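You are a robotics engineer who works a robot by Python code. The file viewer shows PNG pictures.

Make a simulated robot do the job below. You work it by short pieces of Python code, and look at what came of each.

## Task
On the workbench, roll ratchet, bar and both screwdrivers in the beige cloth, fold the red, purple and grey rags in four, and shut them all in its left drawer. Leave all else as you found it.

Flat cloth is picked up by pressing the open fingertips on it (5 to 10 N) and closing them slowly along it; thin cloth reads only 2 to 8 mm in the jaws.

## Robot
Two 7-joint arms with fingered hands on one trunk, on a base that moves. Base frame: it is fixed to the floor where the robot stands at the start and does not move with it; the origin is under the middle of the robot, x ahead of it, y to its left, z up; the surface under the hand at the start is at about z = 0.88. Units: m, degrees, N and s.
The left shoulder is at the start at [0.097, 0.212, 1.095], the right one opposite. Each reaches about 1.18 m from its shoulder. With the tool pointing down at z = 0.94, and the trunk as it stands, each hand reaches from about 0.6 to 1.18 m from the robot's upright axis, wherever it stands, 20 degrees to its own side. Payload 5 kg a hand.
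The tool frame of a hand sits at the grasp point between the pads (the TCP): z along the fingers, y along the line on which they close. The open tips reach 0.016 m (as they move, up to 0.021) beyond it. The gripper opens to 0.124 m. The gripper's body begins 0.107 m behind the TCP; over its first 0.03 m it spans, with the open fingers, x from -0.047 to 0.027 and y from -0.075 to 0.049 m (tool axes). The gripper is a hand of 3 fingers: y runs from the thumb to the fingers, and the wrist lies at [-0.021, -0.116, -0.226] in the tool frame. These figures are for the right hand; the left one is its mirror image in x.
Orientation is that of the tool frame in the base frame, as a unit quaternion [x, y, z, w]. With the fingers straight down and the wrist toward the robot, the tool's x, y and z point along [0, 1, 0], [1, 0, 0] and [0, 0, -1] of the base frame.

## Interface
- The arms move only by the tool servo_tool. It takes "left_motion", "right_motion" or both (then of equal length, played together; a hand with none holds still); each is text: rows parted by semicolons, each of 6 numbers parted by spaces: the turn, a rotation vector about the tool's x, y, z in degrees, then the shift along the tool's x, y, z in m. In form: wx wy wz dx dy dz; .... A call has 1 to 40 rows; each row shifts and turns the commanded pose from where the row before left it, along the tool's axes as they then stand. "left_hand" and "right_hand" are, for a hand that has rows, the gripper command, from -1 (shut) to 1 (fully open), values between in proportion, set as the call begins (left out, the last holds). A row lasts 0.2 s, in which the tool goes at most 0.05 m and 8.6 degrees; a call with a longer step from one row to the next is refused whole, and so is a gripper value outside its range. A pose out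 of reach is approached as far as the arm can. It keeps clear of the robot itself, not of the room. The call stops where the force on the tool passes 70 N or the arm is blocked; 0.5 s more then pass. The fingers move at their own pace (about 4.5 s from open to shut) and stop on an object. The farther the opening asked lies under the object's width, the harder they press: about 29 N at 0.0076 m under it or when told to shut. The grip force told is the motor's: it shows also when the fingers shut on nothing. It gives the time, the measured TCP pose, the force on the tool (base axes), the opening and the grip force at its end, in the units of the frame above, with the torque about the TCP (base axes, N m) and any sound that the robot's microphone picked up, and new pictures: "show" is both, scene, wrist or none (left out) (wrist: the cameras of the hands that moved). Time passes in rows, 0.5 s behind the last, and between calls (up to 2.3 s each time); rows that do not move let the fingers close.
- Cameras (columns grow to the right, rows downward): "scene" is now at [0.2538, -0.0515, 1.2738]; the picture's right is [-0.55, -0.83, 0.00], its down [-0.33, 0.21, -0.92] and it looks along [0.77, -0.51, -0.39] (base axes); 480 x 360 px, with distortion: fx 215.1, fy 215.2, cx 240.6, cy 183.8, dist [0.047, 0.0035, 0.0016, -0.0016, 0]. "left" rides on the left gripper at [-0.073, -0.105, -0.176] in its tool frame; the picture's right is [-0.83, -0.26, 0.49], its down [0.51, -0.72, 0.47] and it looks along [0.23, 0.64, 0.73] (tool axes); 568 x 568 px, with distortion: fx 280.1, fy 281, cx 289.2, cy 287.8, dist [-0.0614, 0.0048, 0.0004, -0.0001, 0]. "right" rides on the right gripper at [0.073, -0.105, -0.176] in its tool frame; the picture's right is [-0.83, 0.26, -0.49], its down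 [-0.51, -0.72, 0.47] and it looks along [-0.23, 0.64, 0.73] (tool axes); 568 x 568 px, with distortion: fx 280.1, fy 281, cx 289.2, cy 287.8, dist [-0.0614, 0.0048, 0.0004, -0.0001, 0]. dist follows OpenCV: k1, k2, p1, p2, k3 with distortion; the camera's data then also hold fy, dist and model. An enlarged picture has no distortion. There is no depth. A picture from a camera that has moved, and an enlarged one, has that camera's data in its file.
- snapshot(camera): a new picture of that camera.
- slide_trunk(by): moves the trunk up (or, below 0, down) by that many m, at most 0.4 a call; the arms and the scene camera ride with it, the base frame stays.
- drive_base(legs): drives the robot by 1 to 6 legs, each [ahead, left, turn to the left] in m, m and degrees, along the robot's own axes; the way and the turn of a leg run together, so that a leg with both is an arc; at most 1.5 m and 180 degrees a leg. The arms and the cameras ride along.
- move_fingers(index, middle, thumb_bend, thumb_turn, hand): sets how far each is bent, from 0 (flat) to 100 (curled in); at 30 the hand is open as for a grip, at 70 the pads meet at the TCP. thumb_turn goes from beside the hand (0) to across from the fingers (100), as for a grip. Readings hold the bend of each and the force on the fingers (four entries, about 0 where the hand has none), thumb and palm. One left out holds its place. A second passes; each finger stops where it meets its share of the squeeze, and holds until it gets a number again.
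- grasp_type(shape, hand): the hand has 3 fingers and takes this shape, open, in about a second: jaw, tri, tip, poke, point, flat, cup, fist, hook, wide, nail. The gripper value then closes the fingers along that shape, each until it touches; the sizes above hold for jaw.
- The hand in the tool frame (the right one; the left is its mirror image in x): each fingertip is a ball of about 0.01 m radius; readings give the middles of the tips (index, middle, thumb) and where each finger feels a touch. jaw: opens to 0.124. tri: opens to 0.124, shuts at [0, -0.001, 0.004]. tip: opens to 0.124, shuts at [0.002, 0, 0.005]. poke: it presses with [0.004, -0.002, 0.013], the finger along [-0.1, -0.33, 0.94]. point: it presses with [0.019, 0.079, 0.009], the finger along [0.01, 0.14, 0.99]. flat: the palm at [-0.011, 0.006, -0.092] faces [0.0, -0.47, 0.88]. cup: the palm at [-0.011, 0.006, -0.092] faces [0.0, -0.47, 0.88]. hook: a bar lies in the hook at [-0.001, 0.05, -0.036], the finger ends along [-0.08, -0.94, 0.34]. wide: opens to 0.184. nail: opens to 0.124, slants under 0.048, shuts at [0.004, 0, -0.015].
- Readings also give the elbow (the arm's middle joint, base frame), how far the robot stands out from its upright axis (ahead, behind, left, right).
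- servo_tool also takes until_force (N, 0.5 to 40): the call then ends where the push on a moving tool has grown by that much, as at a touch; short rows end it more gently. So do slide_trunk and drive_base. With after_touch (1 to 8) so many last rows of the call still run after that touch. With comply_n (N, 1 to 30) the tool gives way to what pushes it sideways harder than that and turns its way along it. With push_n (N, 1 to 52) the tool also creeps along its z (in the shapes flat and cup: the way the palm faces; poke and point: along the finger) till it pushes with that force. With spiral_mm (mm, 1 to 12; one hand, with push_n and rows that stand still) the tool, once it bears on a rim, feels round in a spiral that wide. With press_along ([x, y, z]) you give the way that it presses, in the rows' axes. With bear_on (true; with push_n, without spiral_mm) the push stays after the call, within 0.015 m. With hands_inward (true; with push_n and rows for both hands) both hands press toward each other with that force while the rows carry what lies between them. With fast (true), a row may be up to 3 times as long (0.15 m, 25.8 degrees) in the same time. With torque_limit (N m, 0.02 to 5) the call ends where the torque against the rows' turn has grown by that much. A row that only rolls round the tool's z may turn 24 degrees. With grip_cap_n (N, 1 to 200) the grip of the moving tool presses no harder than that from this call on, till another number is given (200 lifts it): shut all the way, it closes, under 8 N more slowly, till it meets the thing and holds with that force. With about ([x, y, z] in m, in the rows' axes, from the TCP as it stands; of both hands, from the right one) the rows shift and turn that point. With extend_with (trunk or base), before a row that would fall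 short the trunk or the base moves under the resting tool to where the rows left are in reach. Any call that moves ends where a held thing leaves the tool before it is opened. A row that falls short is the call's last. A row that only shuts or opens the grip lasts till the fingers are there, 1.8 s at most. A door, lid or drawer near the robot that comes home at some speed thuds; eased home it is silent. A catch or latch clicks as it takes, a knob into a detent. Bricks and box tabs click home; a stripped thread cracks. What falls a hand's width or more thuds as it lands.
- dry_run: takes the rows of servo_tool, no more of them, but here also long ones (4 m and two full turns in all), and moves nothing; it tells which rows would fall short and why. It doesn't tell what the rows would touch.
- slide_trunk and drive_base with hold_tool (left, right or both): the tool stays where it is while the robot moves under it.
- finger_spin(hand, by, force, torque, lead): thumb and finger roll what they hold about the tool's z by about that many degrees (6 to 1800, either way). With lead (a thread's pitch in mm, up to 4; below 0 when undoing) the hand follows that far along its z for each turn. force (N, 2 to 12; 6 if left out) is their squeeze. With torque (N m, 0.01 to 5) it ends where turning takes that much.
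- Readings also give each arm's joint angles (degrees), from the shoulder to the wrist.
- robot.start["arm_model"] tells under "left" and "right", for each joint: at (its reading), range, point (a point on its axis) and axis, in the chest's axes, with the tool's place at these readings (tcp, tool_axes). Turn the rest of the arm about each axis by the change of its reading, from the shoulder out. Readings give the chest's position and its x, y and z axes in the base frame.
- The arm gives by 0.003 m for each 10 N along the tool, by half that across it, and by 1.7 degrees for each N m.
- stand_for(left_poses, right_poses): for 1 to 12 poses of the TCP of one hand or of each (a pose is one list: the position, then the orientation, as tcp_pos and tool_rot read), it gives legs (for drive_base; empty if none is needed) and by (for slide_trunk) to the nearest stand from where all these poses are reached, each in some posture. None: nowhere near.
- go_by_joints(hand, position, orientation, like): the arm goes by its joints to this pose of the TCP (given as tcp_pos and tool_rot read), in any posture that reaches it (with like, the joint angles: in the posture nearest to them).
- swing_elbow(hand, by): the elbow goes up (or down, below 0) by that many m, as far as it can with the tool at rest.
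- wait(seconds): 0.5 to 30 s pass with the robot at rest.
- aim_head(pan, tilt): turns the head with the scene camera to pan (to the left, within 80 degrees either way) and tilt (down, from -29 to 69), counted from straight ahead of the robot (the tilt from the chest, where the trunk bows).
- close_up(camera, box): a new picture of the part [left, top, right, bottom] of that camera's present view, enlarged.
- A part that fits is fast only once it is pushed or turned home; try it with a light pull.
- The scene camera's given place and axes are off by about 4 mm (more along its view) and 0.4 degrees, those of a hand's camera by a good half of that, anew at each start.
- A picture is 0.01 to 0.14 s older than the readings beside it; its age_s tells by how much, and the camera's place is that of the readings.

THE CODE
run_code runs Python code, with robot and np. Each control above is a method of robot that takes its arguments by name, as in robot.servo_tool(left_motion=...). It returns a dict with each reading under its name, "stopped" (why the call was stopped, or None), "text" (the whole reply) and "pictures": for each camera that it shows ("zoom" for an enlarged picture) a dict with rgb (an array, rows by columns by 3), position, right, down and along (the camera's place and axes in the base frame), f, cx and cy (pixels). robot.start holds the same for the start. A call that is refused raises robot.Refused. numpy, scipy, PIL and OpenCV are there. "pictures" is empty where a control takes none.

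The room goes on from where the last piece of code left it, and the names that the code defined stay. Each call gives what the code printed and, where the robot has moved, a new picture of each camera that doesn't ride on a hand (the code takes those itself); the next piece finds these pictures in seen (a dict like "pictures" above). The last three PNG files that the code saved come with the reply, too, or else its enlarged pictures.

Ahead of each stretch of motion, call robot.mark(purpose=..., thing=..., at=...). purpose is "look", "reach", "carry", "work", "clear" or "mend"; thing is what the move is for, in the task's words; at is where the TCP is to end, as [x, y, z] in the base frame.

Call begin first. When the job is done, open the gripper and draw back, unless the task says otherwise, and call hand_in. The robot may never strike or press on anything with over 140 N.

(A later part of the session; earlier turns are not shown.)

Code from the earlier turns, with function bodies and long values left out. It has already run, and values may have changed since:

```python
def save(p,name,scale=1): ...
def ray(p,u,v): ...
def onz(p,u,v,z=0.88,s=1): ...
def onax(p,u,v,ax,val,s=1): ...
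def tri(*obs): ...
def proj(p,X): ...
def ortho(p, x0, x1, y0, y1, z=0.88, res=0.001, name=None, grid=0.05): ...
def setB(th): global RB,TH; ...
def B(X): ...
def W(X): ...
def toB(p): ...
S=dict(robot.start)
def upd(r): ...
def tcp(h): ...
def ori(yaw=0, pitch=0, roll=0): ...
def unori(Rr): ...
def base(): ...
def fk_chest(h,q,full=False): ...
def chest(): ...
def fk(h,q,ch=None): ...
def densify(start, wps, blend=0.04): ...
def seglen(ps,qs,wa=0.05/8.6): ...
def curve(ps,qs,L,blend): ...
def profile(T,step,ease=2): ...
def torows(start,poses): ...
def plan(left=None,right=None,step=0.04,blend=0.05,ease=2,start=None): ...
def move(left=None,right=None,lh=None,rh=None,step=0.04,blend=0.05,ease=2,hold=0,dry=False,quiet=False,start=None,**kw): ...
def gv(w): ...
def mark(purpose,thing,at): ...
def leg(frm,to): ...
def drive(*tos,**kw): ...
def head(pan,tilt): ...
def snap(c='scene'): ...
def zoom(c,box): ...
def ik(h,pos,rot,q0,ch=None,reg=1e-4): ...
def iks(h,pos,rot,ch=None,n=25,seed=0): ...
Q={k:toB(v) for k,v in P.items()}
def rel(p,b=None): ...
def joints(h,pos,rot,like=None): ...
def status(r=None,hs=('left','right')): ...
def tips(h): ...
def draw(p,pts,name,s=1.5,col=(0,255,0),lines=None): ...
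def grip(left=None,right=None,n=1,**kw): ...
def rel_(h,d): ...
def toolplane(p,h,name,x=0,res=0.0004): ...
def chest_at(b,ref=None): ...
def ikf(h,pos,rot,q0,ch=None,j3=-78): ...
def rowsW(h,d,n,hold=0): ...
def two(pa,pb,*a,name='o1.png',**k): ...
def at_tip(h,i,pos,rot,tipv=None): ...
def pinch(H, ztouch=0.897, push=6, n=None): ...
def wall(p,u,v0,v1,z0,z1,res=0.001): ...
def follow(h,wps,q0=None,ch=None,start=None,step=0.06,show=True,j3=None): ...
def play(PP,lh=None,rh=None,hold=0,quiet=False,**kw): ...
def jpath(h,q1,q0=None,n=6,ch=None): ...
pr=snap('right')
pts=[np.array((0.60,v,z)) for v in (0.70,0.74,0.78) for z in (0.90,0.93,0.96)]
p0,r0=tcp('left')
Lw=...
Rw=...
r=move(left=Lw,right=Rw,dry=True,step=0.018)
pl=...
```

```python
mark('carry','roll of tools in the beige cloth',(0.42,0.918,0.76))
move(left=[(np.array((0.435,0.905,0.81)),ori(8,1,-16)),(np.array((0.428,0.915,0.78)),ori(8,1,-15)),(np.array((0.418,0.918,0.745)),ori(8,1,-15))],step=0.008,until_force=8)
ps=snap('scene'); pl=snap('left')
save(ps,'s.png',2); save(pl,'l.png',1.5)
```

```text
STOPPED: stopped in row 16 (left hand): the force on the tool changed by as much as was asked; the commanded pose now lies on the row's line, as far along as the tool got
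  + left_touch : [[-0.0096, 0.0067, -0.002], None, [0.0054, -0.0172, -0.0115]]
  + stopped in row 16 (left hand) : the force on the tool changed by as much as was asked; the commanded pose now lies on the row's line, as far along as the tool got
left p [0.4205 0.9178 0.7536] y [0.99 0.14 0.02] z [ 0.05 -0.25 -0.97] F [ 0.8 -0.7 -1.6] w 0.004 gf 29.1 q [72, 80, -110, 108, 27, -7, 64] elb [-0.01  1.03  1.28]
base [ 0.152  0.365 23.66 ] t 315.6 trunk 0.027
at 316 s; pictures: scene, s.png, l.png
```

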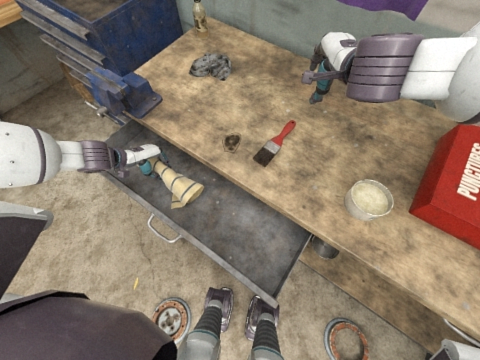

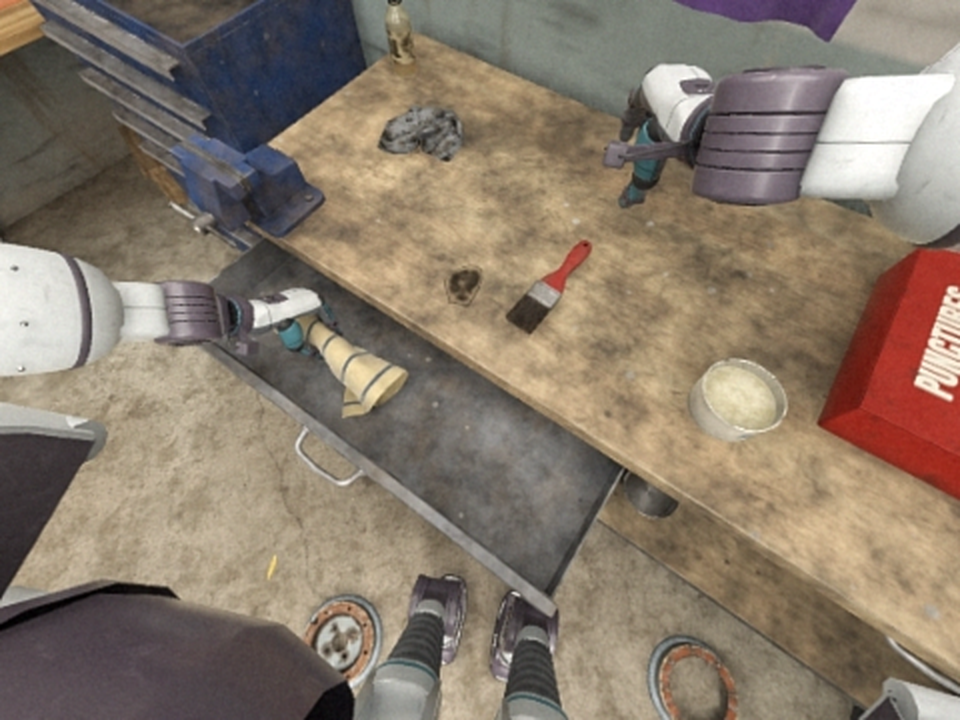

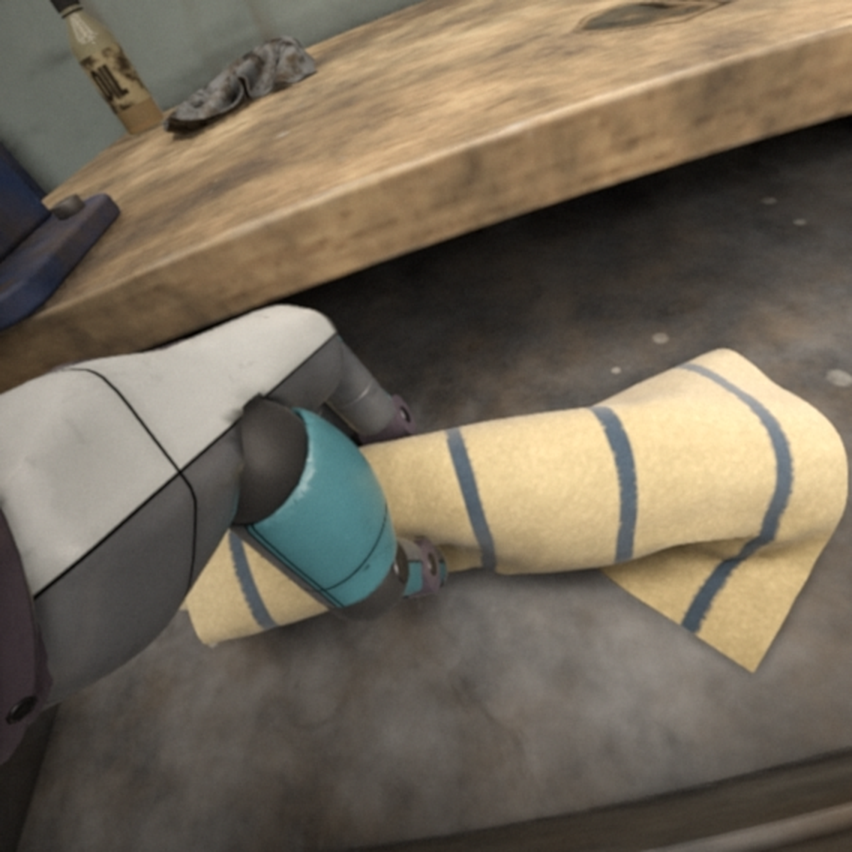

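```python
mark('clear','roll of tools in the beige cloth',(0.40,0.918,0.758))
r=upd(robot.servo_tool(left_motion=rowsW('left',(-0.020,-0.003,0.004),13),left_hand=gv(0.088))); status(r,('left',))
ps=snap('scene'); pl=snap('left')
save(ps,'s.png',2); save(pl,'l.png',1.5)
```

```text
left p [0.4    0.915  0.7569] y [0.99 0.14 0.02] z [ 0.05 -0.25 -0.97] F [ 1.9 -0.1 -0.9] w 0.0868 gf 0.0 q [68, 83, -107, 110, 24, -6, 66] elb [-0.03  1.03  1.29]
base [ 0.152  0.365 23.66 ] t 318.4 trunk 0.027
at 318 s; pictures: scene, s.png, l.png
```

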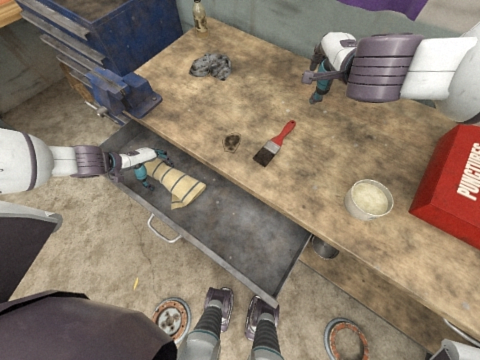

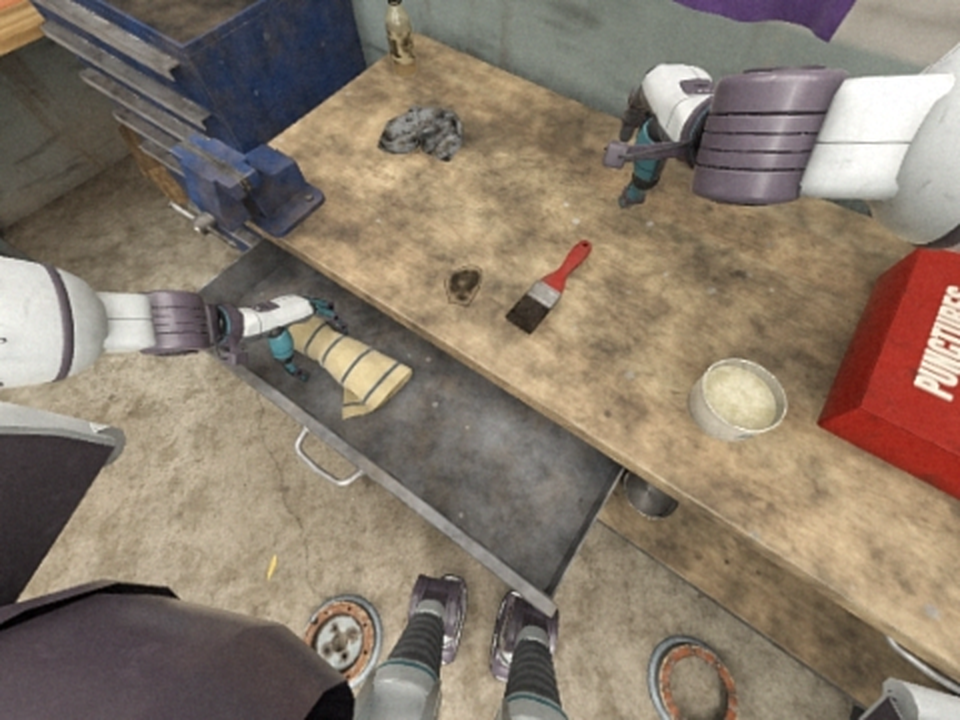

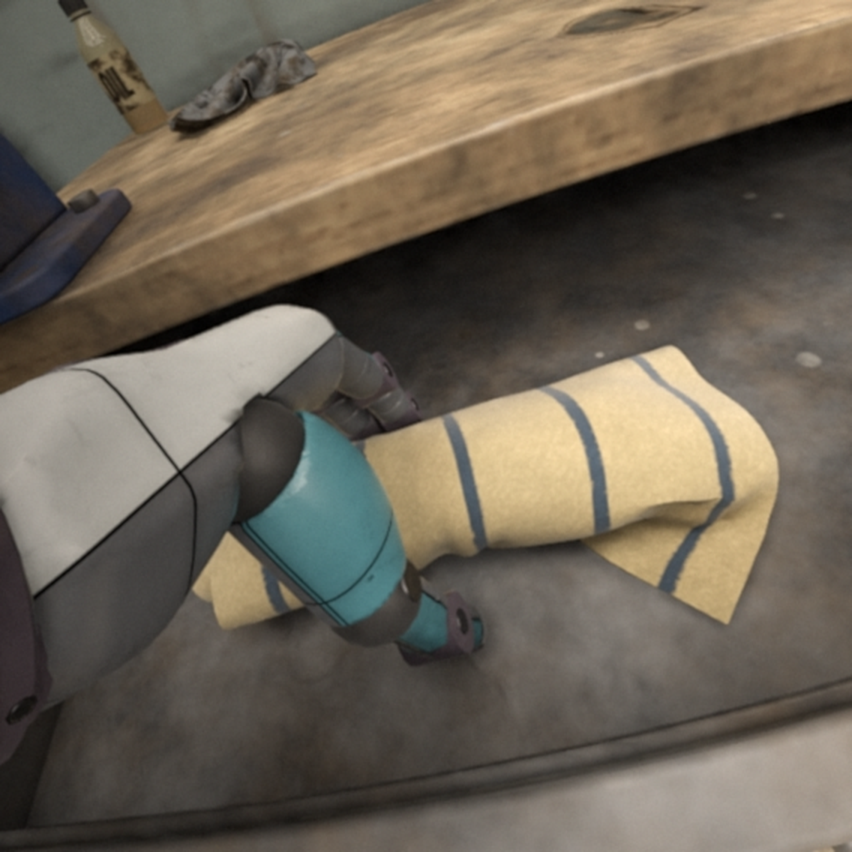

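```python
mark('clear','roll of tools in the beige cloth',(0.55,0.92,1.06))
Lw=[(np.array((0.413,0.917,0.765)),None),(np.array((0.415,0.915,0.84)),ori(8,1,-13)),(np.array((0.42,0.905,0.95)),ori(8,6,-8)),(np.array((0.56,0.95,1.10)),ori(5,20,0))]
follow('left',Lw)
move(left=Lw,step=0.03,blend=0.03,lh=gv(0.088))
ps=snap('scene'); zd=zoom('scene',[120,135,220,235]); save(zd,'zd.png',1.3)
mark('look','red and purple rags on the rail',tuple(tcp('left')[0]))
head(8,12)
ps=snap('scene'); save(ps,'s.png',2)
pr=snap('right'); save(pr,'r.png',1.5)
```

```text
left [0.413 0.917 0.765] err 0.0 q [  70.   82. -107.  110.   34.   -7.   56.] elb [-0.02  1.03  1.29] wr [0.28 0.98 0.98]
left [0.415 0.915 0.84 ] err 0.0 q [  78.   88. -107.  118.   51.  -15.   39.] elb [-0.06  1.02  1.32] wr [0.29 0.97 1.05]
left [0.42  0.905 0.95 ] err 0.0 q [  89.   97. -107.  130.   49.  -24.   40.] elb [-0.12  1.    1.35] wr [0.28 0.94 1.16]
left [0.56 0.95 1.1 ] err 0.0 q [ 108.   89. -107.  126.   50.  -29.   41.] elb [-0.06  1.02  1.35] wr [0.37 0.96 1.27]
left p [0.5593 0.9515 1.1   ] y [0.94 0.09 0.34] z [ 0.34  0.02 -0.94] F [ 0.6 -0.2 -0.5] w 0.0868 gf 0.0 q [100, 89, -97, 126, 51, -30, 40] elb [-0.06  1.03  1.34]
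base [ 0.152  0.365 23.66 ] t 322.1 trunk 0.027
at 324 s; pictures: scene, zd.png, s.png, r.png
```

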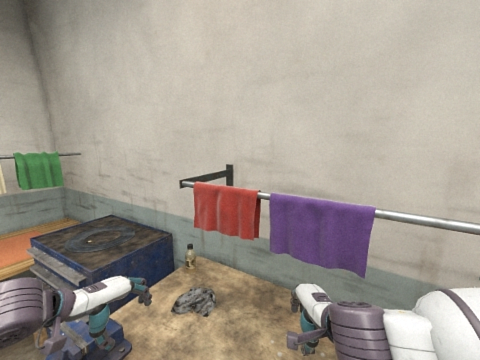

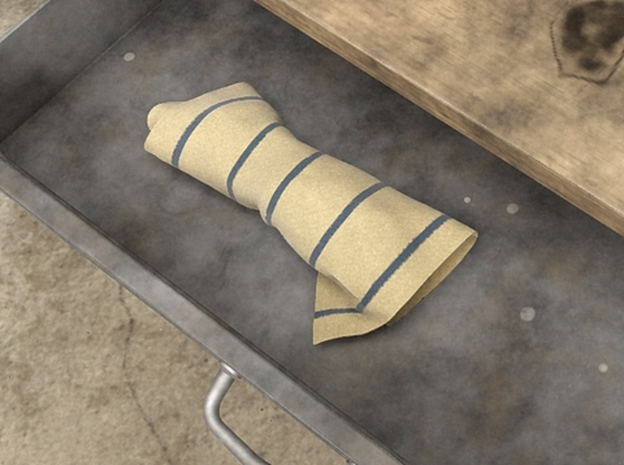

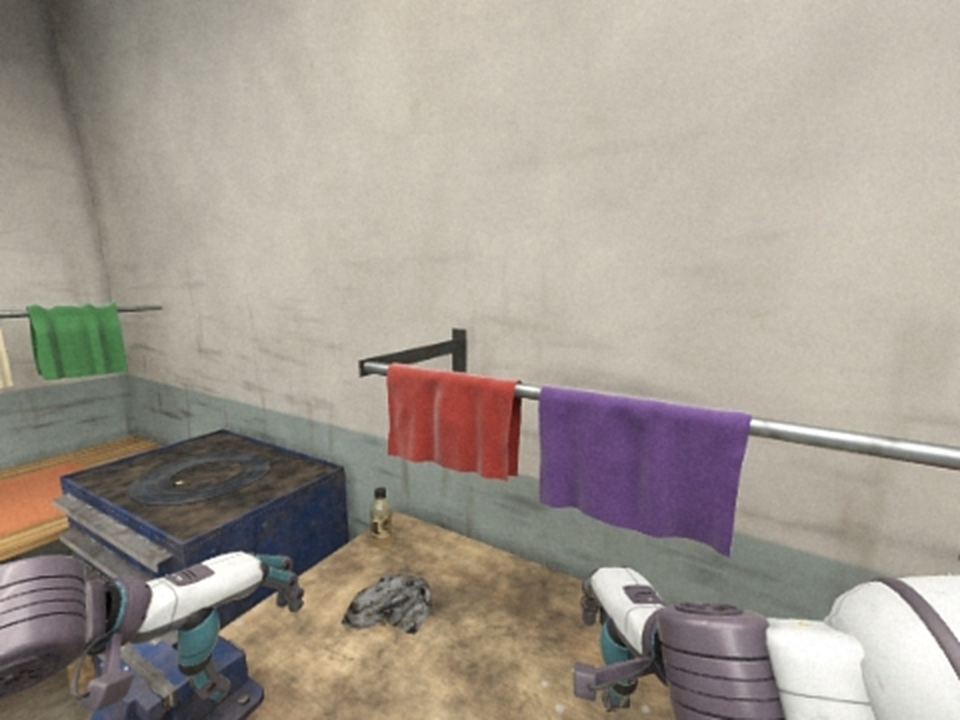

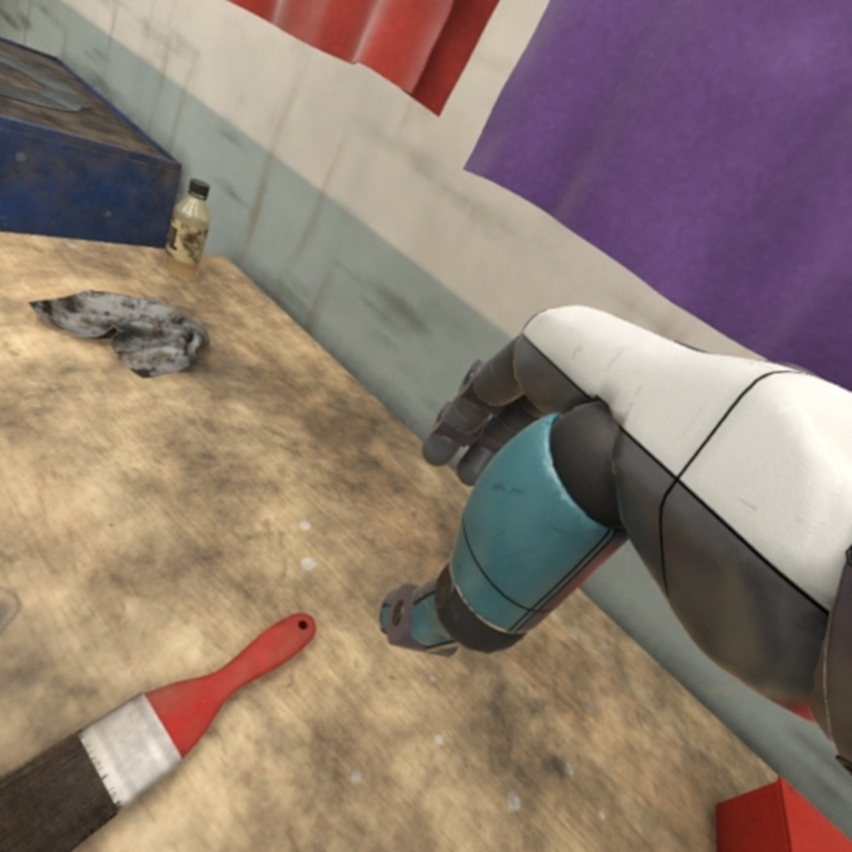

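```python
zr=zoom('scene',[175,160,275,250]); save(zr,'zr.png',1.8)
zp=zoom('scene',[260,180,385,290]); save(zp,'zp.png',1.8)
pl=snap('left'); save(pl,'l.png',1.5)
print(ps['position'], pr['position'], pl['position'])
Q['ps_rail']=ps;Q['pr_rail']=pr;Q['pl_rail']=pl;Q['zr']=zr;Q['zp']=zp
```

```text
[0.2958 0.4414 1.5712] [0.611  0.5325 1.2339] [0.4075 0.8651 1.2295]
at 324 s; pictures: zr.png, zp.png, l.png
```

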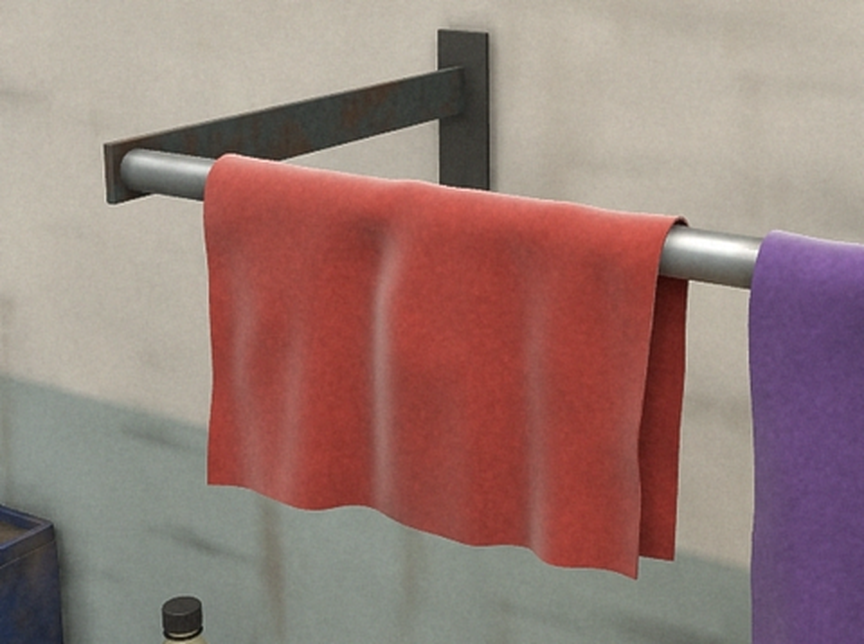

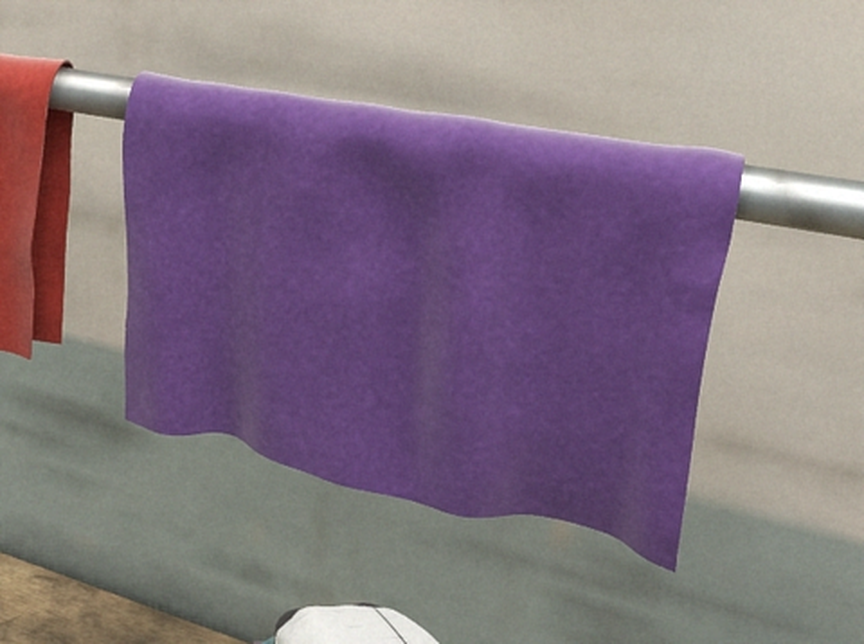

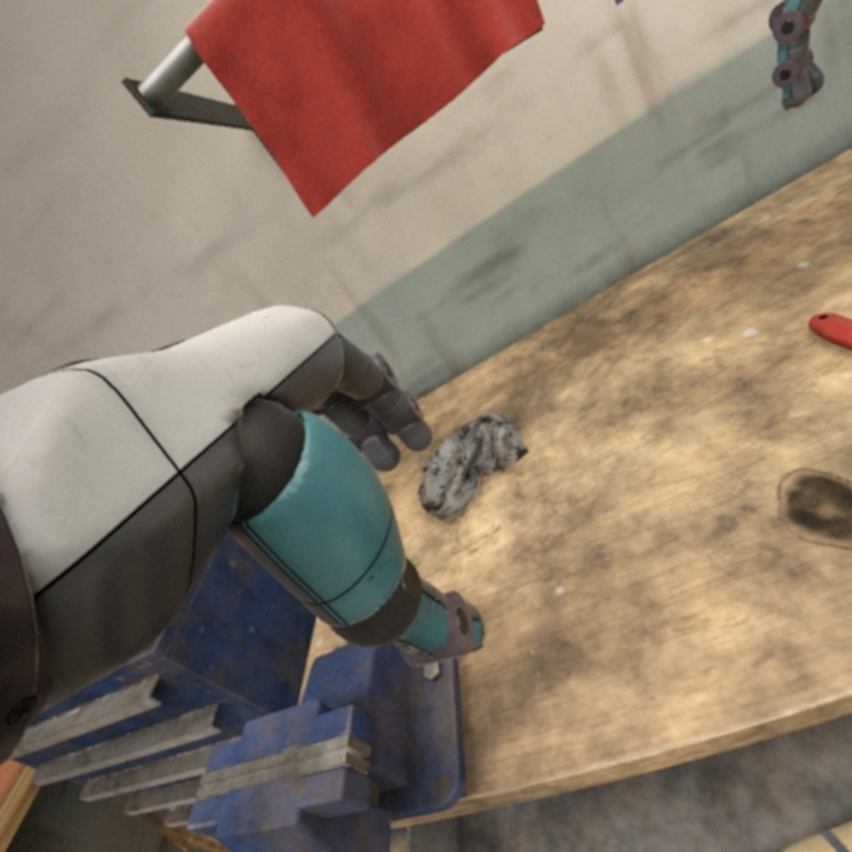

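```python
s=1.8
print('red front right',tri((zr,637,578,s),(pr,409,93,1.5),(pl,543,25,1.5)))
print('red front right (2)',tri((zr,637,578,s),(pl,543,25,1.5)))
print('red back right',tri((zr,672,561,s),(pr,440,115,1.5)))
print('red front left',tri((zr,208,485,s),(pl,313,216,1.5)))
print('purple front left',tri((zp,126,418,s),(pr,465,169,1.5),(pl,617,3,1.5)))
print('rail end centre',tri((zr,125,173,s),(pl,150,92,1.5)))
print('rail at red left',tri((zr,207,180,s),(pl,195,50,1.5)))
for nm,p,x,y in [('red top right',zr,683,222),('rail top',zr,720,232),('rail bot',zr,720,284),('red top left',zr,225,156),('pur top left',zp,140,73),('pur top right',zp,743,157),('rail top2',zp,800,173),('rail bot2',zp,800,229),('pur bot right',zp,676,571)]:
    print(nm,onax(p,x,y,0,0.855,s))
zl=zoom('left',[300,0,420,60]); save(zl,'zl.png',1.3)
zq=zoom('right',[220,0,380,130]); save(zq,'zq.png',1.3)
zg=zoom('right',[10,170,160,270]); save(zg,'zg.png',1.5)
```

```text
red front right (array([0.8485, 0.7386, 1.2578]), [0.0045, 0.0032, 0.0027])
red front right (2) (array([0.8527, 0.7375, 1.2578]), [0.0029, 0.0029])
red back right (array([0.8692, 0.7289, 1.2577]), [0.0017, 0.0017])
red front left (array([0.8427, 0.984 , 1.2489]), [0.0033, 0.0033])
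purple front left (array([0.8498, 0.6818, 1.2394]), [0.0029, 0.0018, 0.0028])
rail end centre (array([0.8476, 1.0366, 1.4058]), [0.0024, 0.0024])
rail at red left (array([0.855 , 0.9854, 1.4061]), [0.0014, 0.0014])
red top right [0.855  0.7179 1.4181]
rail top [0.855  0.7011 1.416 ]
rail bot [0.855  0.7005 1.3941]
red top left [0.855  0.971  1.4191]
pur top left [0.855  0.6795 1.4188]
pur top right [0.855  0.4292 1.4187]
rail top2 [0.855  0.4104 1.4156]
rail bot2 [0.855  0.4079 1.3938]
pur bot right [0.855  0.4332 1.2382]
at 324 s; pictures: zl.png, zq.png, zg.png
```

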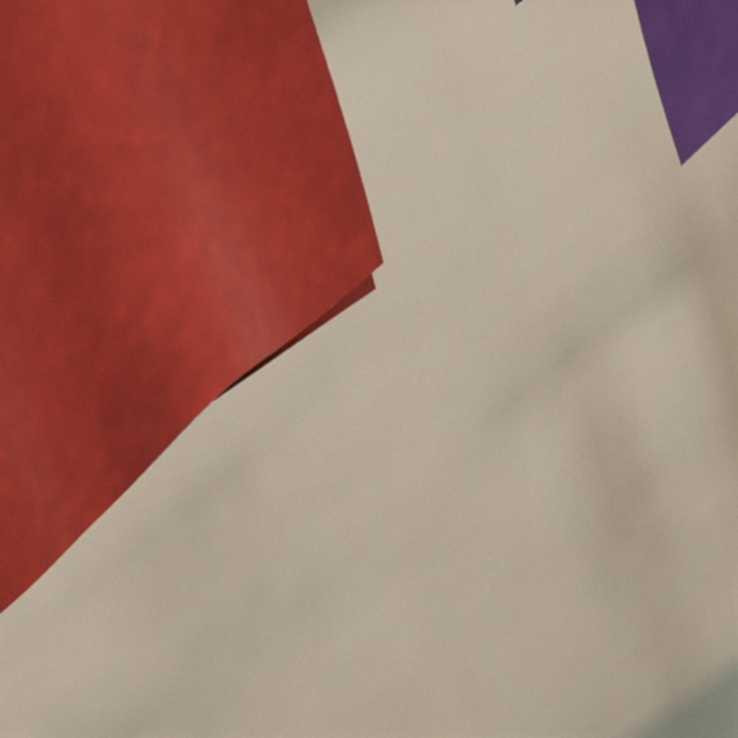

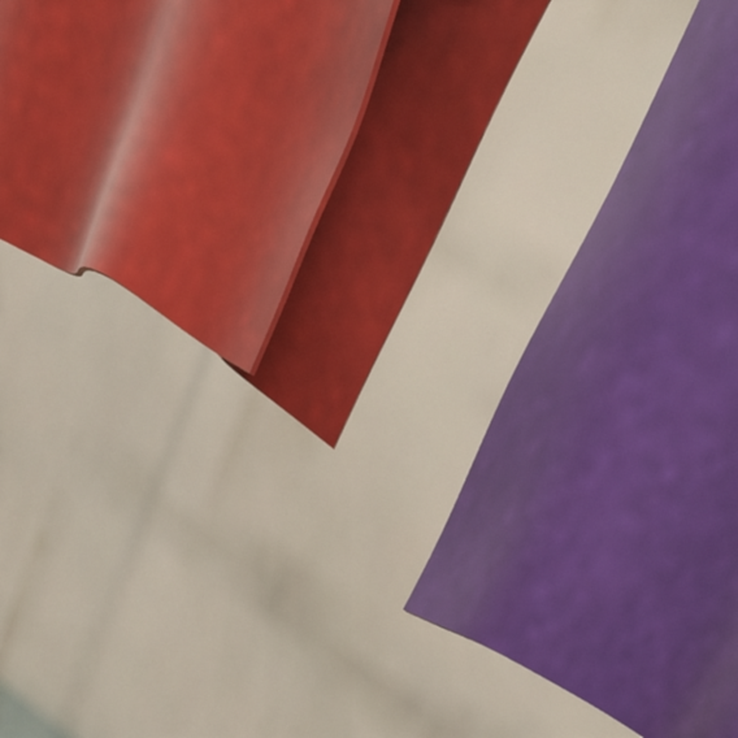

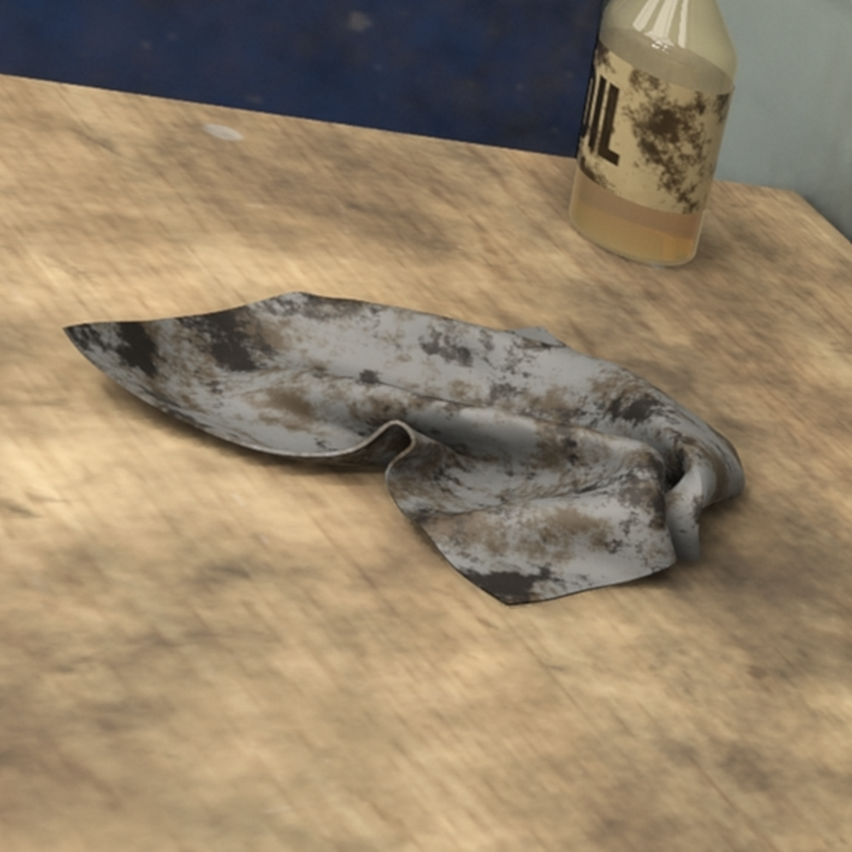

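```python
print('purple back-left corner?',onax(zl,516,6,0,0.868,1.3),onax(zl,516,6,1,0.685,1.3))
print('purple front-left',onax(zl,681,165,0,0.850,1.3))
print('red back right',onax(zl,376,288,0,0.869,1.3), 'front',onax(zl,383,262,0,0.848,1.3))
zl2=zoom('left',[340,0,460,30]); save(zl2,'zl.png',1.3)
zg2=zoom('left',[265,265,365,360]); save(zg2,'zg2.png',1.4)
zg3=zoom('scene',[160,275,230,328]); save(zg3,'zg3.png',1.7)
```

```text
purple back-left corner? [0.868  0.6966 1.2793] [0.8997 0.685  1.2827]
purple front-left [0.85   0.684  1.2401]
red back right [0.869  0.7356 1.258 ] front [0.848  0.7388 1.2594]
at 324 s; pictures: zl.png, zg2.png, zg3.png
```

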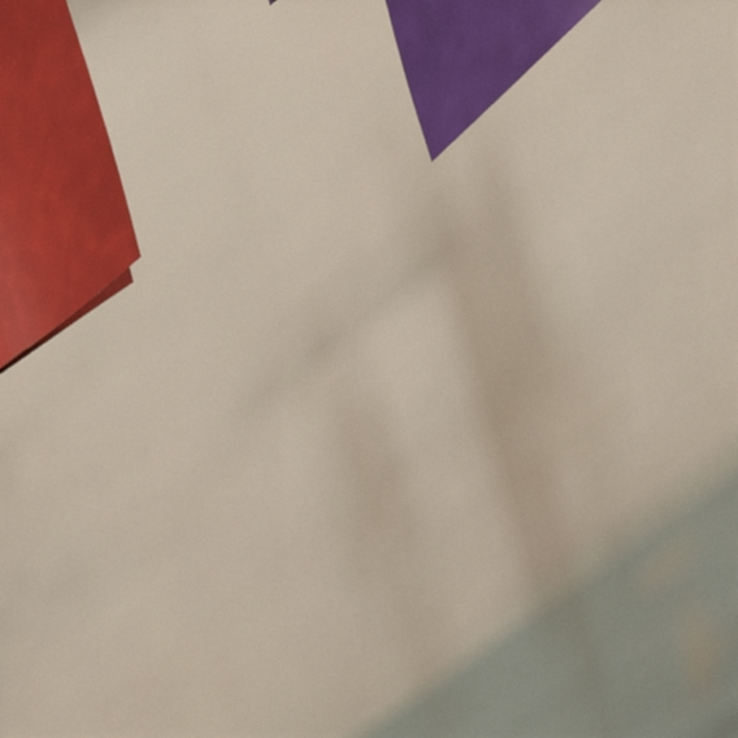

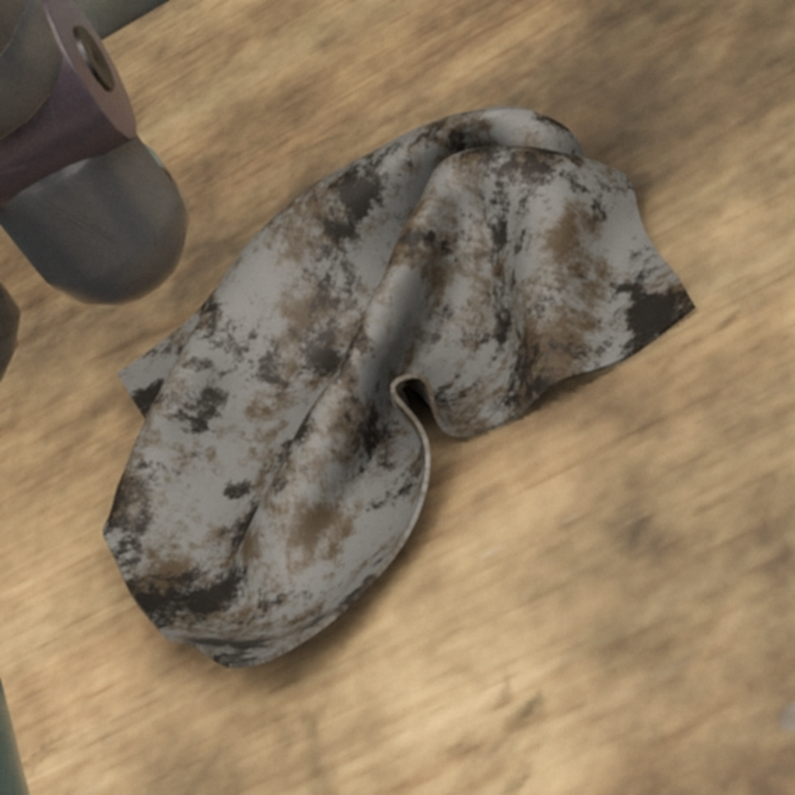

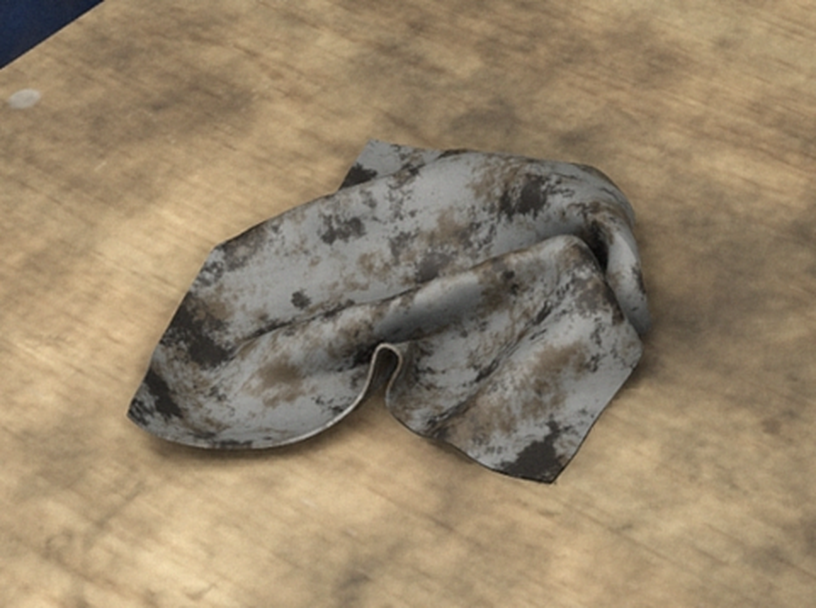

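```python
print(onax(zr,662,250,0,0.842,1.8),onax(zr,686,226,0,0.866,1.8),onax(zr,206,190,0,0.842,1.8))
print(onax(zp,738,205,0,0.842,1.8),onax(zp,127,110,0,0.842,1.8))
c,Rc=chest(); print(c,Rc.round(2))
A=np.array
def dirv(th): return A([np.cos(np.radians(th)),np.sin(np.radians(th)),0])
def seq_red(ch=None,th=20,c0=(0.66,0.82),j3L=None,j3R=None,vd=0.43,qL=None,qR=None):
    f=dirv(th);l=dirv(th+90);c=A([c0[0],c0[1],0])
    Z=lambda z:A([0,0,z])
    out={}
    for h,sg in(('left',1),('right',-1)):
        v=0.856+sg*0.101
        w=[(A((0.70,v,1.22)),ori(0,30)),(A((0.72,v,1.47)),ori(0,20)),(A((0.853,v,1.41)),ori(0,15)),(A((0.70,v,1.46)),ori(0,20)),
           (c+f*0.14+l*sg*0.10+Z(1.04),ori(th,20)),(c-f*0.06+l*sg*0.10+Z(0.905),ori(th,35)),
           (c+f*sg*-0.052+l*sg*0.04+Z(0.97),ori(th-sg*70,0)),(c-f*sg*0.052+Z(0.9),ori(th-sg*90,0)),(c-f*sg*0.052+Z(1.02),ori(th-sg*90,0)),
           (A((0.40-sg*0.052,0.62,1.0)),ori(-sg*90,0)),(A((0.40-sg*0.052,vd-0.06,0.86)),ori(-sg*90,sg*10)),(A((0.40-sg*0.052,vd+0.06,0.765)),ori(-sg*90,sg*30))]
        follow(h,w,ch=ch,j3=j3L if sg>0 else j3R,q0=qL if sg>0 else qR)
seq_red()
```

```text
[0.842  0.7208 1.4087] [0.866  0.7219 1.4135] [0.842  0.9723 1.4041]
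[0.842  0.429  1.4034] [0.842  0.68   1.4032]
[0.163  0.369  1.3559] [[ 0.89 -0.4   0.21]
 [ 0.39  0.92  0.09]
 [-0.23  0.    0.97]]
left [0.7   0.957 1.22 ] err 0.0 q [111.  76. -97. 114.  61. -26.  33.] elb [0.05 1.05 1.37] wr [0.49 0.98 1.36]
left [0.72  0.957 1.47 ] err 0.0 q [136.  63. -97.  97.  95. -54.  14.] elb [0.12 1.03 1.48] wr [0.53 0.98 1.64]
left [0.853 0.957 1.41 ] err 0.0 q [127.  48. -97.  79.  96. -52.  10.] elb [0.25 1.   1.49] wr [0.68 0.98 1.6 ]
left [0.7   0.957 1.46 ] err 0.0 q [136.  66. -97. 100.  95. -54.  15.] elb [0.1  1.03 1.47] wr [0.51 0.98 1.63]
left [0.757 0.962 1.04 ] err 0.0 q [ 96.  62. -97. 107.  28. -43.  72.] elb [0.16 1.04 1.31] wr [0.58 0.92 1.21]
left [0.569 0.893 0.905] err 0.0 q [ 66.  75. -97. 124. -34. -52. 112.] elb [0.03 1.03 1.25] wr [0.35 0.84 1.02]
left [0.597 0.84  0.97 ] err 0.0 q [ 94.  67. -97. 108. 107. -46. -44.] elb [0.12 1.05 1.31] wr [0.54 0.94 1.2 ]
left [0.611 0.802 0.9  ] err 0.0 q [ 88.  58. -97. 100. 114. -51. -67.] elb [0.19 1.03 1.27] wr [0.59 0.92 1.13]
left [0.611 0.802 1.02 ] err 0.0 q [ 99.  61. -97. 106. 117. -58. -61.] elb [0.17 1.04 1.33] wr [0.59 0.92 1.25]
left [0.348 0.62  1.   ] err 0.0113 q [ 89.  73. -97. 143. 102. -56. -54.] elb [0.07 1.05 1.3 ] wr [0.38 0.74 1.22]
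left [0.348 0.37  0.86 ] err 0.0141 q [ 59.  41. -97. 138.  56. -46. -22.] elb [0.23 0.94 1.08] wr [0.37 0.52 1.06]
left [0.348 0.49  0.765] err 0.0 q [  54.   56.  -97.  117.  125.  -35. -103.] elb [0.11 0.99 1.12] wr [0.37 0.7  0.9 ]
right [0.7   0.755 1.22 ] err 0.0 q [ 123.    4. -107.  109.   49. -110.  123.] elb [0.68 0.36 1.5 ] wr [0.49 0.73 1.36]
right [0.72  0.755 1.47 ] err 0.0 q [ 150.    7. -107.   94.   80.  -93.  104.] elb [0.58 0.3  1.69] wr [0.53 0.73 1.64]
right [0.853 0.755 1.41 ] err 0.0 q [ 138.   11. -107.   84.   73.  -87.   94.] elb [0.65 0.29 1.61] wr [0.68 0.73 1.6 ]
right [0.7   0.755 1.46 ] err 0.0 q [ 151.    6. -107.   97.   81.  -93.  106.] elb [0.58 0.3  1.7 ] wr [0.51 0.73 1.63]
right [0.826 0.774 1.04 ] err 0.0 q [ 103.   17. -107.   98.   28.  -77.  102.] elb [0.74 0.27 1.34] wr [0.66 0.69 1.21]
right [0.638 0.706 0.905] err 0.0 q [  75.   17. -107.  114.  -14. -104.  105.] elb [0.68 0.25 1.12] wr [0.43 0.61 1.02]
right [0.723 0.8   0.97 ] err 0.0 q [ 102.   18. -107.   88.   85.  -36.    7.] elb [0.74 0.26 1.33] wr [0.74 0.68 1.2 ]
right [0.709 0.838 0.9  ] err 0.0 q [  96.   11. -107.   73.  109.  -37.  -35.] elb [0.72 0.32 1.28] wr [0.77 0.74 1.13]
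right [0.709 0.838 1.02 ] err 0.0 q [ 106.   12. -107.   79.  114.  -41.  -31.] elb [0.73 0.31 1.36] wr [0.77 0.74 1.25]
right [0.452 0.62  1.   ] err 0.0 q [ 100.   30. -107.  137.   44.  -55.   55.] elb [0.74 0.16 1.31] wr [0.47 0.5  1.23]
right [0.452 0.37  0.86 ] err 0.0147 q [  73.   62. -106.  143.   37.  -52.   25.] elb [ 0.62 -0.1   1.21] wr [0.49 0.3  1.09]
right [0.452 0.49  0.765] err 0.0 q [  73.   31. -107.  123.   45.  -73.   34.] elb [0.69 0.13 1.12] wr [0.47 0.5  1.02]
at 324 s; pictures: none, as the robot has not moved
```

```python
for b in [(0.06,0.30,30),(0.05,0.29,20)]:
    print('=====',b)
    seq_red(ch=chest_at(b),th=15)
```

```text
===== (0.06, 0.3, 30)
left [0.7   0.957 1.22 ] err 0.0 q [109.  57. -97.  91.  83. -21.  11.] elb [0.04 0.97 1.38] wr [0.49 0.98 1.36]
left [0.72  0.957 1.47 ] err 0.0 q [130.  44. -97.  72. 106. -49.  -2.] elb [0.11 0.93 1.51] wr [0.53 0.98 1.64]
left [0.853 0.957 1.41 ] err 0.0 q [122.  24. -97.  42. 113. -52. -15.] elb [0.27 0.85 1.49] wr [0.68 0.98 1.6 ]
left [0.7   0.957 1.46 ] err 0.0 q [130.  47. -97.  76. 105. -49.  -1.] elb [0.09 0.94 1.5 ] wr [0.51 0.98 1.63]
left [0.769 0.953 1.04 ] err 0.0 q [ 97.  43. -97.  80.  47. -29.  49.] elb [0.15 0.94 1.31] wr [0.58 0.93 1.21]
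left [0.576 0.901 0.905] err 0.0 q [ 76.  62. -97. 105. -30. -33. 110.] elb [-0.03  0.96  1.23] wr [0.35 0.86 1.02]
left [0.599 0.845 0.97 ] err 0.0 q [ 96.  47. -97.  81. 121. -56. -64.] elb [0.12 0.95 1.3 ] wr [0.55 0.95 1.2 ]
left [0.61  0.807 0.9  ] err 0.0 q [ 91.  39. -97.  72. 124. -64. -85.] elb [0.18 0.93 1.26] wr [0.6  0.92 1.13]
left [0.61  0.807 1.02 ] err 0.0 q [100.  42. -97.  78. 126. -69. -78.] elb [0.16 0.94 1.32] wr [0.6  0.92 1.25]
left [0.348 0.62  1.   ] err 0.0 q [ 94.  61. -97. 128. 110. -60. -64.] elb [0.   0.97 1.3 ] wr [0.37 0.74 1.23]
left [0.348 0.37  0.86 ] err 0.0 q [ 70.  38. -97. 126.  82. -45. -42.] elb [0.14 0.89 1.13] wr [0.37 0.52 1.06]
left [0.348 0.49  0.765] err 0.0 q [  63.   47.  -97.  103.  134.  -48. -106.] elb [0.05 0.91 1.12] wr [0.37 0.7  0.9 ]
right [0.7   0.755 1.22 ] err 0.0 q [ 119.   10. -107.   96.   43. -104.  113.] elb [0.62 0.32 1.47] wr [0.49 0.73 1.36]
right [0.72  0.755 1.47 ] err 0.0 q [ 141.    9. -107.   80.   72.  -93.   94.] elb [0.55 0.29 1.64] wr [0.53 0.73 1.64]
right [0.853 0.755 1.41 ] err 0.0 q [ 131.   10. -107.   65.   68.  -84.   83.] elb [0.59 0.3  1.57] wr [0.68 0.73 1.6 ]
right [0.7   0.755 1.46 ] err 0.0 q [ 142.    8. -107.   83.   72.  -94.   97.] elb [0.54 0.29 1.64] wr [0.51 0.73 1.63]
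right [0.821 0.76  1.04 ] err 0.0 q [ 103.   18. -107.   84.   32.  -73.  100.] elb [0.65 0.27 1.34] wr [0.65 0.69 1.21]
right [0.628 0.708 0.905] err 0.0 q [  81.   16. -107.  102.   -4. -101.  112.] elb [0.62 0.26 1.17] wr [0.42 0.63 1.02]
right [0.721 0.795 0.97 ] err 0.0 q [ 101.   18. -107.   73.   94.  -36.   -1.] elb [0.65 0.26 1.32] wr [0.73 0.68 1.2 ]
right [0.71  0.833 0.9  ] err 0.0 q [  95.    9. -107.   54.  121.  -41.  -46.] elb [0.62 0.33 1.27] wr [0.76 0.73 1.13]
right [0.71  0.833 1.02 ] err 0.0 q [ 104.   12. -107.   61.  122.  -44.  -39.] elb [0.64 0.31 1.35] wr [0.76 0.73 1.25]
right [0.452 0.62  1.   ] err 0.0 q [ 103.   35. -107.  126.   53.  -47.   45.] elb [0.67 0.12 1.34] wr [0.47 0.5  1.23]
right [0.452 0.37  0.86 ] err 0.0 q [  81.   62. -107.  136.   42.  -49.   27.] elb [ 0.6  -0.11  1.24] wr [0.47 0.3  1.1 ]
right [0.452 0.49  0.765] err 0.0 q [  80.   33. -107.  112.   55.  -66.   29.] elb [0.64 0.12 1.17] wr [0.47 0.5  1.02]
===== (0.05, 0.29, 20)
left [0.7   0.957 1.22 ] err 0.0 q [110.  70. -97.  94.  81. -22.  12.] elb [0.04 0.98 1.37] wr [0.49 0.98 1.36]
left [0.72  0.957 1.47 ] err 0.0 q [132.  57. -97.  76. 101. -53.   0.] elb [0.12 0.94 1.49] wr [0.53 0.98 1.64]
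left [0.853 0.957 1.41 ] err 0.0 q [124.  38. -97.  50. 107. -53. -10.] elb [0.27 0.88 1.48] wr [0.68 0.98 1.6 ]
left [0.7   0.957 1.46 ] err 0.0 q [132.  59. -97.  80. 100. -53.   1.] elb [0.1  0.95 1.48] wr [0.51 0.98 1.63]
left [0.769 0.953 1.04 ] err 0.0 q [ 97.  56. -97.  84.  45. -29.  53.] elb [0.15 0.95 1.31] wr [0.58 0.93 1.21]
left [0.576 0.901 0.905] err 0.0 q [ 74.  73. -97. 108. -34. -35. 118.] elb [-0.01  0.97  1.26] wr [0.35 0.86 1.02]
left [0.599 0.845 0.97 ] err 0.0 q [ 95.  60. -97.  85. 121. -54. -64.] elb [0.12 0.96 1.31] wr [0.55 0.95 1.2 ]
left [0.61  0.807 0.9  ] err 0.0 q [ 90.  52. -97.  77. 125. -62. -84.] elb [0.18 0.94 1.27] wr [0.6  0.92 1.13]
left [0.61  0.807 1.02 ] err 0.0 q [100.  55. -97.  83. 126. -68. -78.] elb [0.17 0.95 1.33] wr [0.6  0.92 1.25]
left [0.348 0.62  1.   ] err 0.0 q [ 93.  74. -97. 131. 110. -59. -64.] elb [0.01 0.98 1.32] wr [0.37 0.74 1.23]
left [0.348 0.37  0.86 ] err 0.0 q [ 70.  47. -97. 129.  80. -40. -39.] elb [0.17 0.91 1.16] wr [0.37 0.52 1.06]
left [0.348 0.49  0.765] err 0.0 q [  62.   56.  -97.  106.  140.  -43. -112.] elb [0.08 0.93 1.15] wr [0.37 0.7  0.9 ]
right [0.7   0.755 1.22 ] err 0.0 q [ 119.   -3. -107.   87.   44.  -97.  111.] elb [0.57 0.31 1.47] wr [0.49 0.73 1.36]
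right [0.72  0.755 1.47 ] err 0.0 q [ 142.   -4. -107.   70.   75.  -86.   90.] elb [0.49 0.29 1.64] wr [0.53 0.73 1.64]
right [0.853 0.755 1.41 ] err 0.0 q [ 130.   -5. -107.   51.   72.  -79.   77.] elb [0.53 0.32 1.56] wr [0.68 0.73 1.6 ]
right [0.7   0.755 1.46 ] err 0.0 q [ 142.   -4. -107.   73.   76.  -87.   93.] elb [0.48 0.29 1.64] wr [0.51 0.73 1.63]
right [0.821 0.76  1.04 ] err 0.0 q [ 103.    4. -107.   73.   34.  -68.   96.] elb [0.6  0.27 1.33] wr [0.65 0.69 1.21]
right [0.628 0.708 0.905] err 0.0 q [  81.    6. -107.   95.   -5.  -95.  108.] elb [0.57 0.24 1.16] wr [0.42 0.63 1.02]
right [0.721 0.795 0.97 ] err 0.0 q [ 100.    3. -107.   60.  104.  -37.  -13.] elb [0.6  0.27 1.32] wr [0.73 0.68 1.2 ]
right [0.71  0.833 0.9  ] err 0.0 q [  93.  -10. -107.   33.  129.  -48.  -58.] elb [0.54 0.36 1.25] wr [0.76 0.73 1.13]
right [0.71  0.833 1.02 ] err 0.0 q [ 102.   -5. -107.   44.  129.  -50.  -49.] elb [0.57 0.34 1.33] wr [0.76 0.73 1.25]
right [0.452 0.62  1.   ] err 0.0 q [ 104.   23. -107.  119.   59.  -44.   39.] elb [0.63 0.11 1.34] wr [0.47 0.5  1.23]
right [0.452 0.37  0.86 ] err 0.0 q [  84.   50. -107.  131.   50.  -49.   21.] elb [ 0.56 -0.12  1.23] wr [0.47 0.3  1.1 ]
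right [0.452 0.49  0.765] err 0.0 q [  81.   22. -107.  106.   59.  -66.   22.] elb [0.59 0.1  1.17] wr [0.47 0.5  1.02]
at 324 s; pictures: none, as the robot has not moved
```

```python
mark('reach','red rag',(0.84,0.855,1.46))
drive([0.063,0.297,30])
ch=chest()
Lw=[(A((0.63,0.955,1.30)),ori(0,22)),(A((0.74,0.955,1.475)),ori(0,18)),(A((0.838,0.955,1.465)),ori(0,15))]
Rw=[(A((0.68,0.68,1.30)),ori(10,22)),(A((0.74,0.745,1.475)),ori(2,18)),(A((0.838,0.755,1.465)),ori(0,15))]
follow('left',Lw);follow('right',Rw)
r=move(left=Lw,right=Rw,dry=True)
```

```text
left p [0.4032 0.9238 1.0992] y [0.92 0.19 0.34] z [ 0.34  0.06 -0.94] F [ 1.1 -0.2 -0.3] w 0.0868 gf 0.0 q [100, 90, -97, 126, 50, -30, 40] elb [-0.22  0.93  1.34]
right p [0.6653 0.5589 1.0989] y [0.76 0.55 0.34] z [ 0.23  0.26 -0.94] F [ 0.2 -0.4 -0.3] w 0.0691 gf 0.0 q [108, 49, -107, 130, 24, -68, 95] elb [0.66 0.01 1.37]
base [ 0.064  0.297 30.06 ] t 325.6 trunk 0.029
left [0.63  0.955 1.3  ] err 0.0 q [119.  62. -97.  96.  93. -37.   6.] elb [-0.    0.97  1.42] wr [0.44 0.98 1.47]
left [0.74  0.955 1.475] err 0.0 q [130.  41. -97.  67. 108. -52.  -4.] elb [0.14 0.92 1.52] wr [0.56 0.98 1.65]
left [0.838 0.955 1.465] err 0.0 q [126.  24. -97.  40. 115. -56. -15.] elb [0.27 0.85 1.52] wr [0.67 0.98 1.65]
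right [0.68 0.68 1.3 ] err 0.0 q [ 131.   21. -107.  109.   56.  -93.  108.] elb [0.62 0.21 1.56] wr [0.49 0.63 1.47]
right [0.74  0.745 1.475] err 0.0 q [ 141.   10. -107.   79.   73.  -91.   91.] elb [0.56 0.27 1.63] wr [0.56 0.72 1.65]
right [0.838 0.755 1.465] err 0.0 q [ 135.    8. -107.   62.   72.  -86.   81.] elb [0.57 0.31 1.6 ] wr [0.67 0.73 1.65]
18 rows: every row is in reach
left fingertips at the last pose, as now bent (base frame): [[1.1, 0.693, 1.475], [1.105, 0.717, 1.475], [0.999, 0.727, 1.449]]
right fingertips at the last pose, as now bent (base frame): [[1.044, 0.517, 1.472], [1.038, 0.494, 1.473], [0.958, 0.531, 1.451]]
at 326 s; pictures: scene
```

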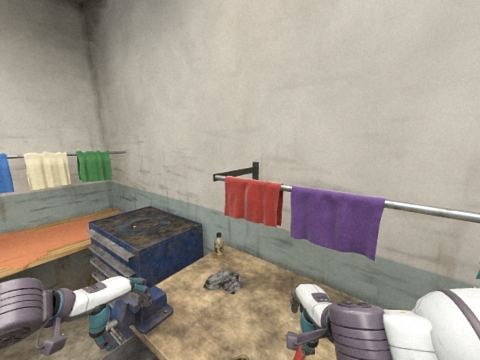

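```python
move(left=Lw,right=Rw,lh=gv(0.062),rh=gv(0.062))
ps=snap('scene'); pl=snap('left'); pr=snap('right')
pts=[A((0.853,v,1.405)) for v in (0.69,0.727,0.755,0.955,0.98,1.02)]
draw(pl,pts,'l.png'); draw(pr,pts,'r.png'); save(ps,'s.png',2)
```

```text
left p [0.8368 0.9547 1.4652] y [0.97 0.   0.26] z [ 0.26 -0.   -0.97] F [ 0.9 -0.3 -0.3] w 0.0612 gf 0.1 q [121, 24, -83, 41, 101, -60, -13] elb [0.27 0.85 1.49]
right p [0.8369 0.7543 1.465 ] y [ 0.97 -0.    0.26] z [ 0.26 -0.   -0.97] F [0.5 0.1 0.4] w 0.0626 gf 0.0 q [127, 9, -90, 62, 57, -95, 76] elb [0.6  0.31 1.54]
base [ 0.064  0.297 30.06 ] t 329.9 trunk 0.029
at 330 s; pictures: scene, l.png, r.png, s.png
```

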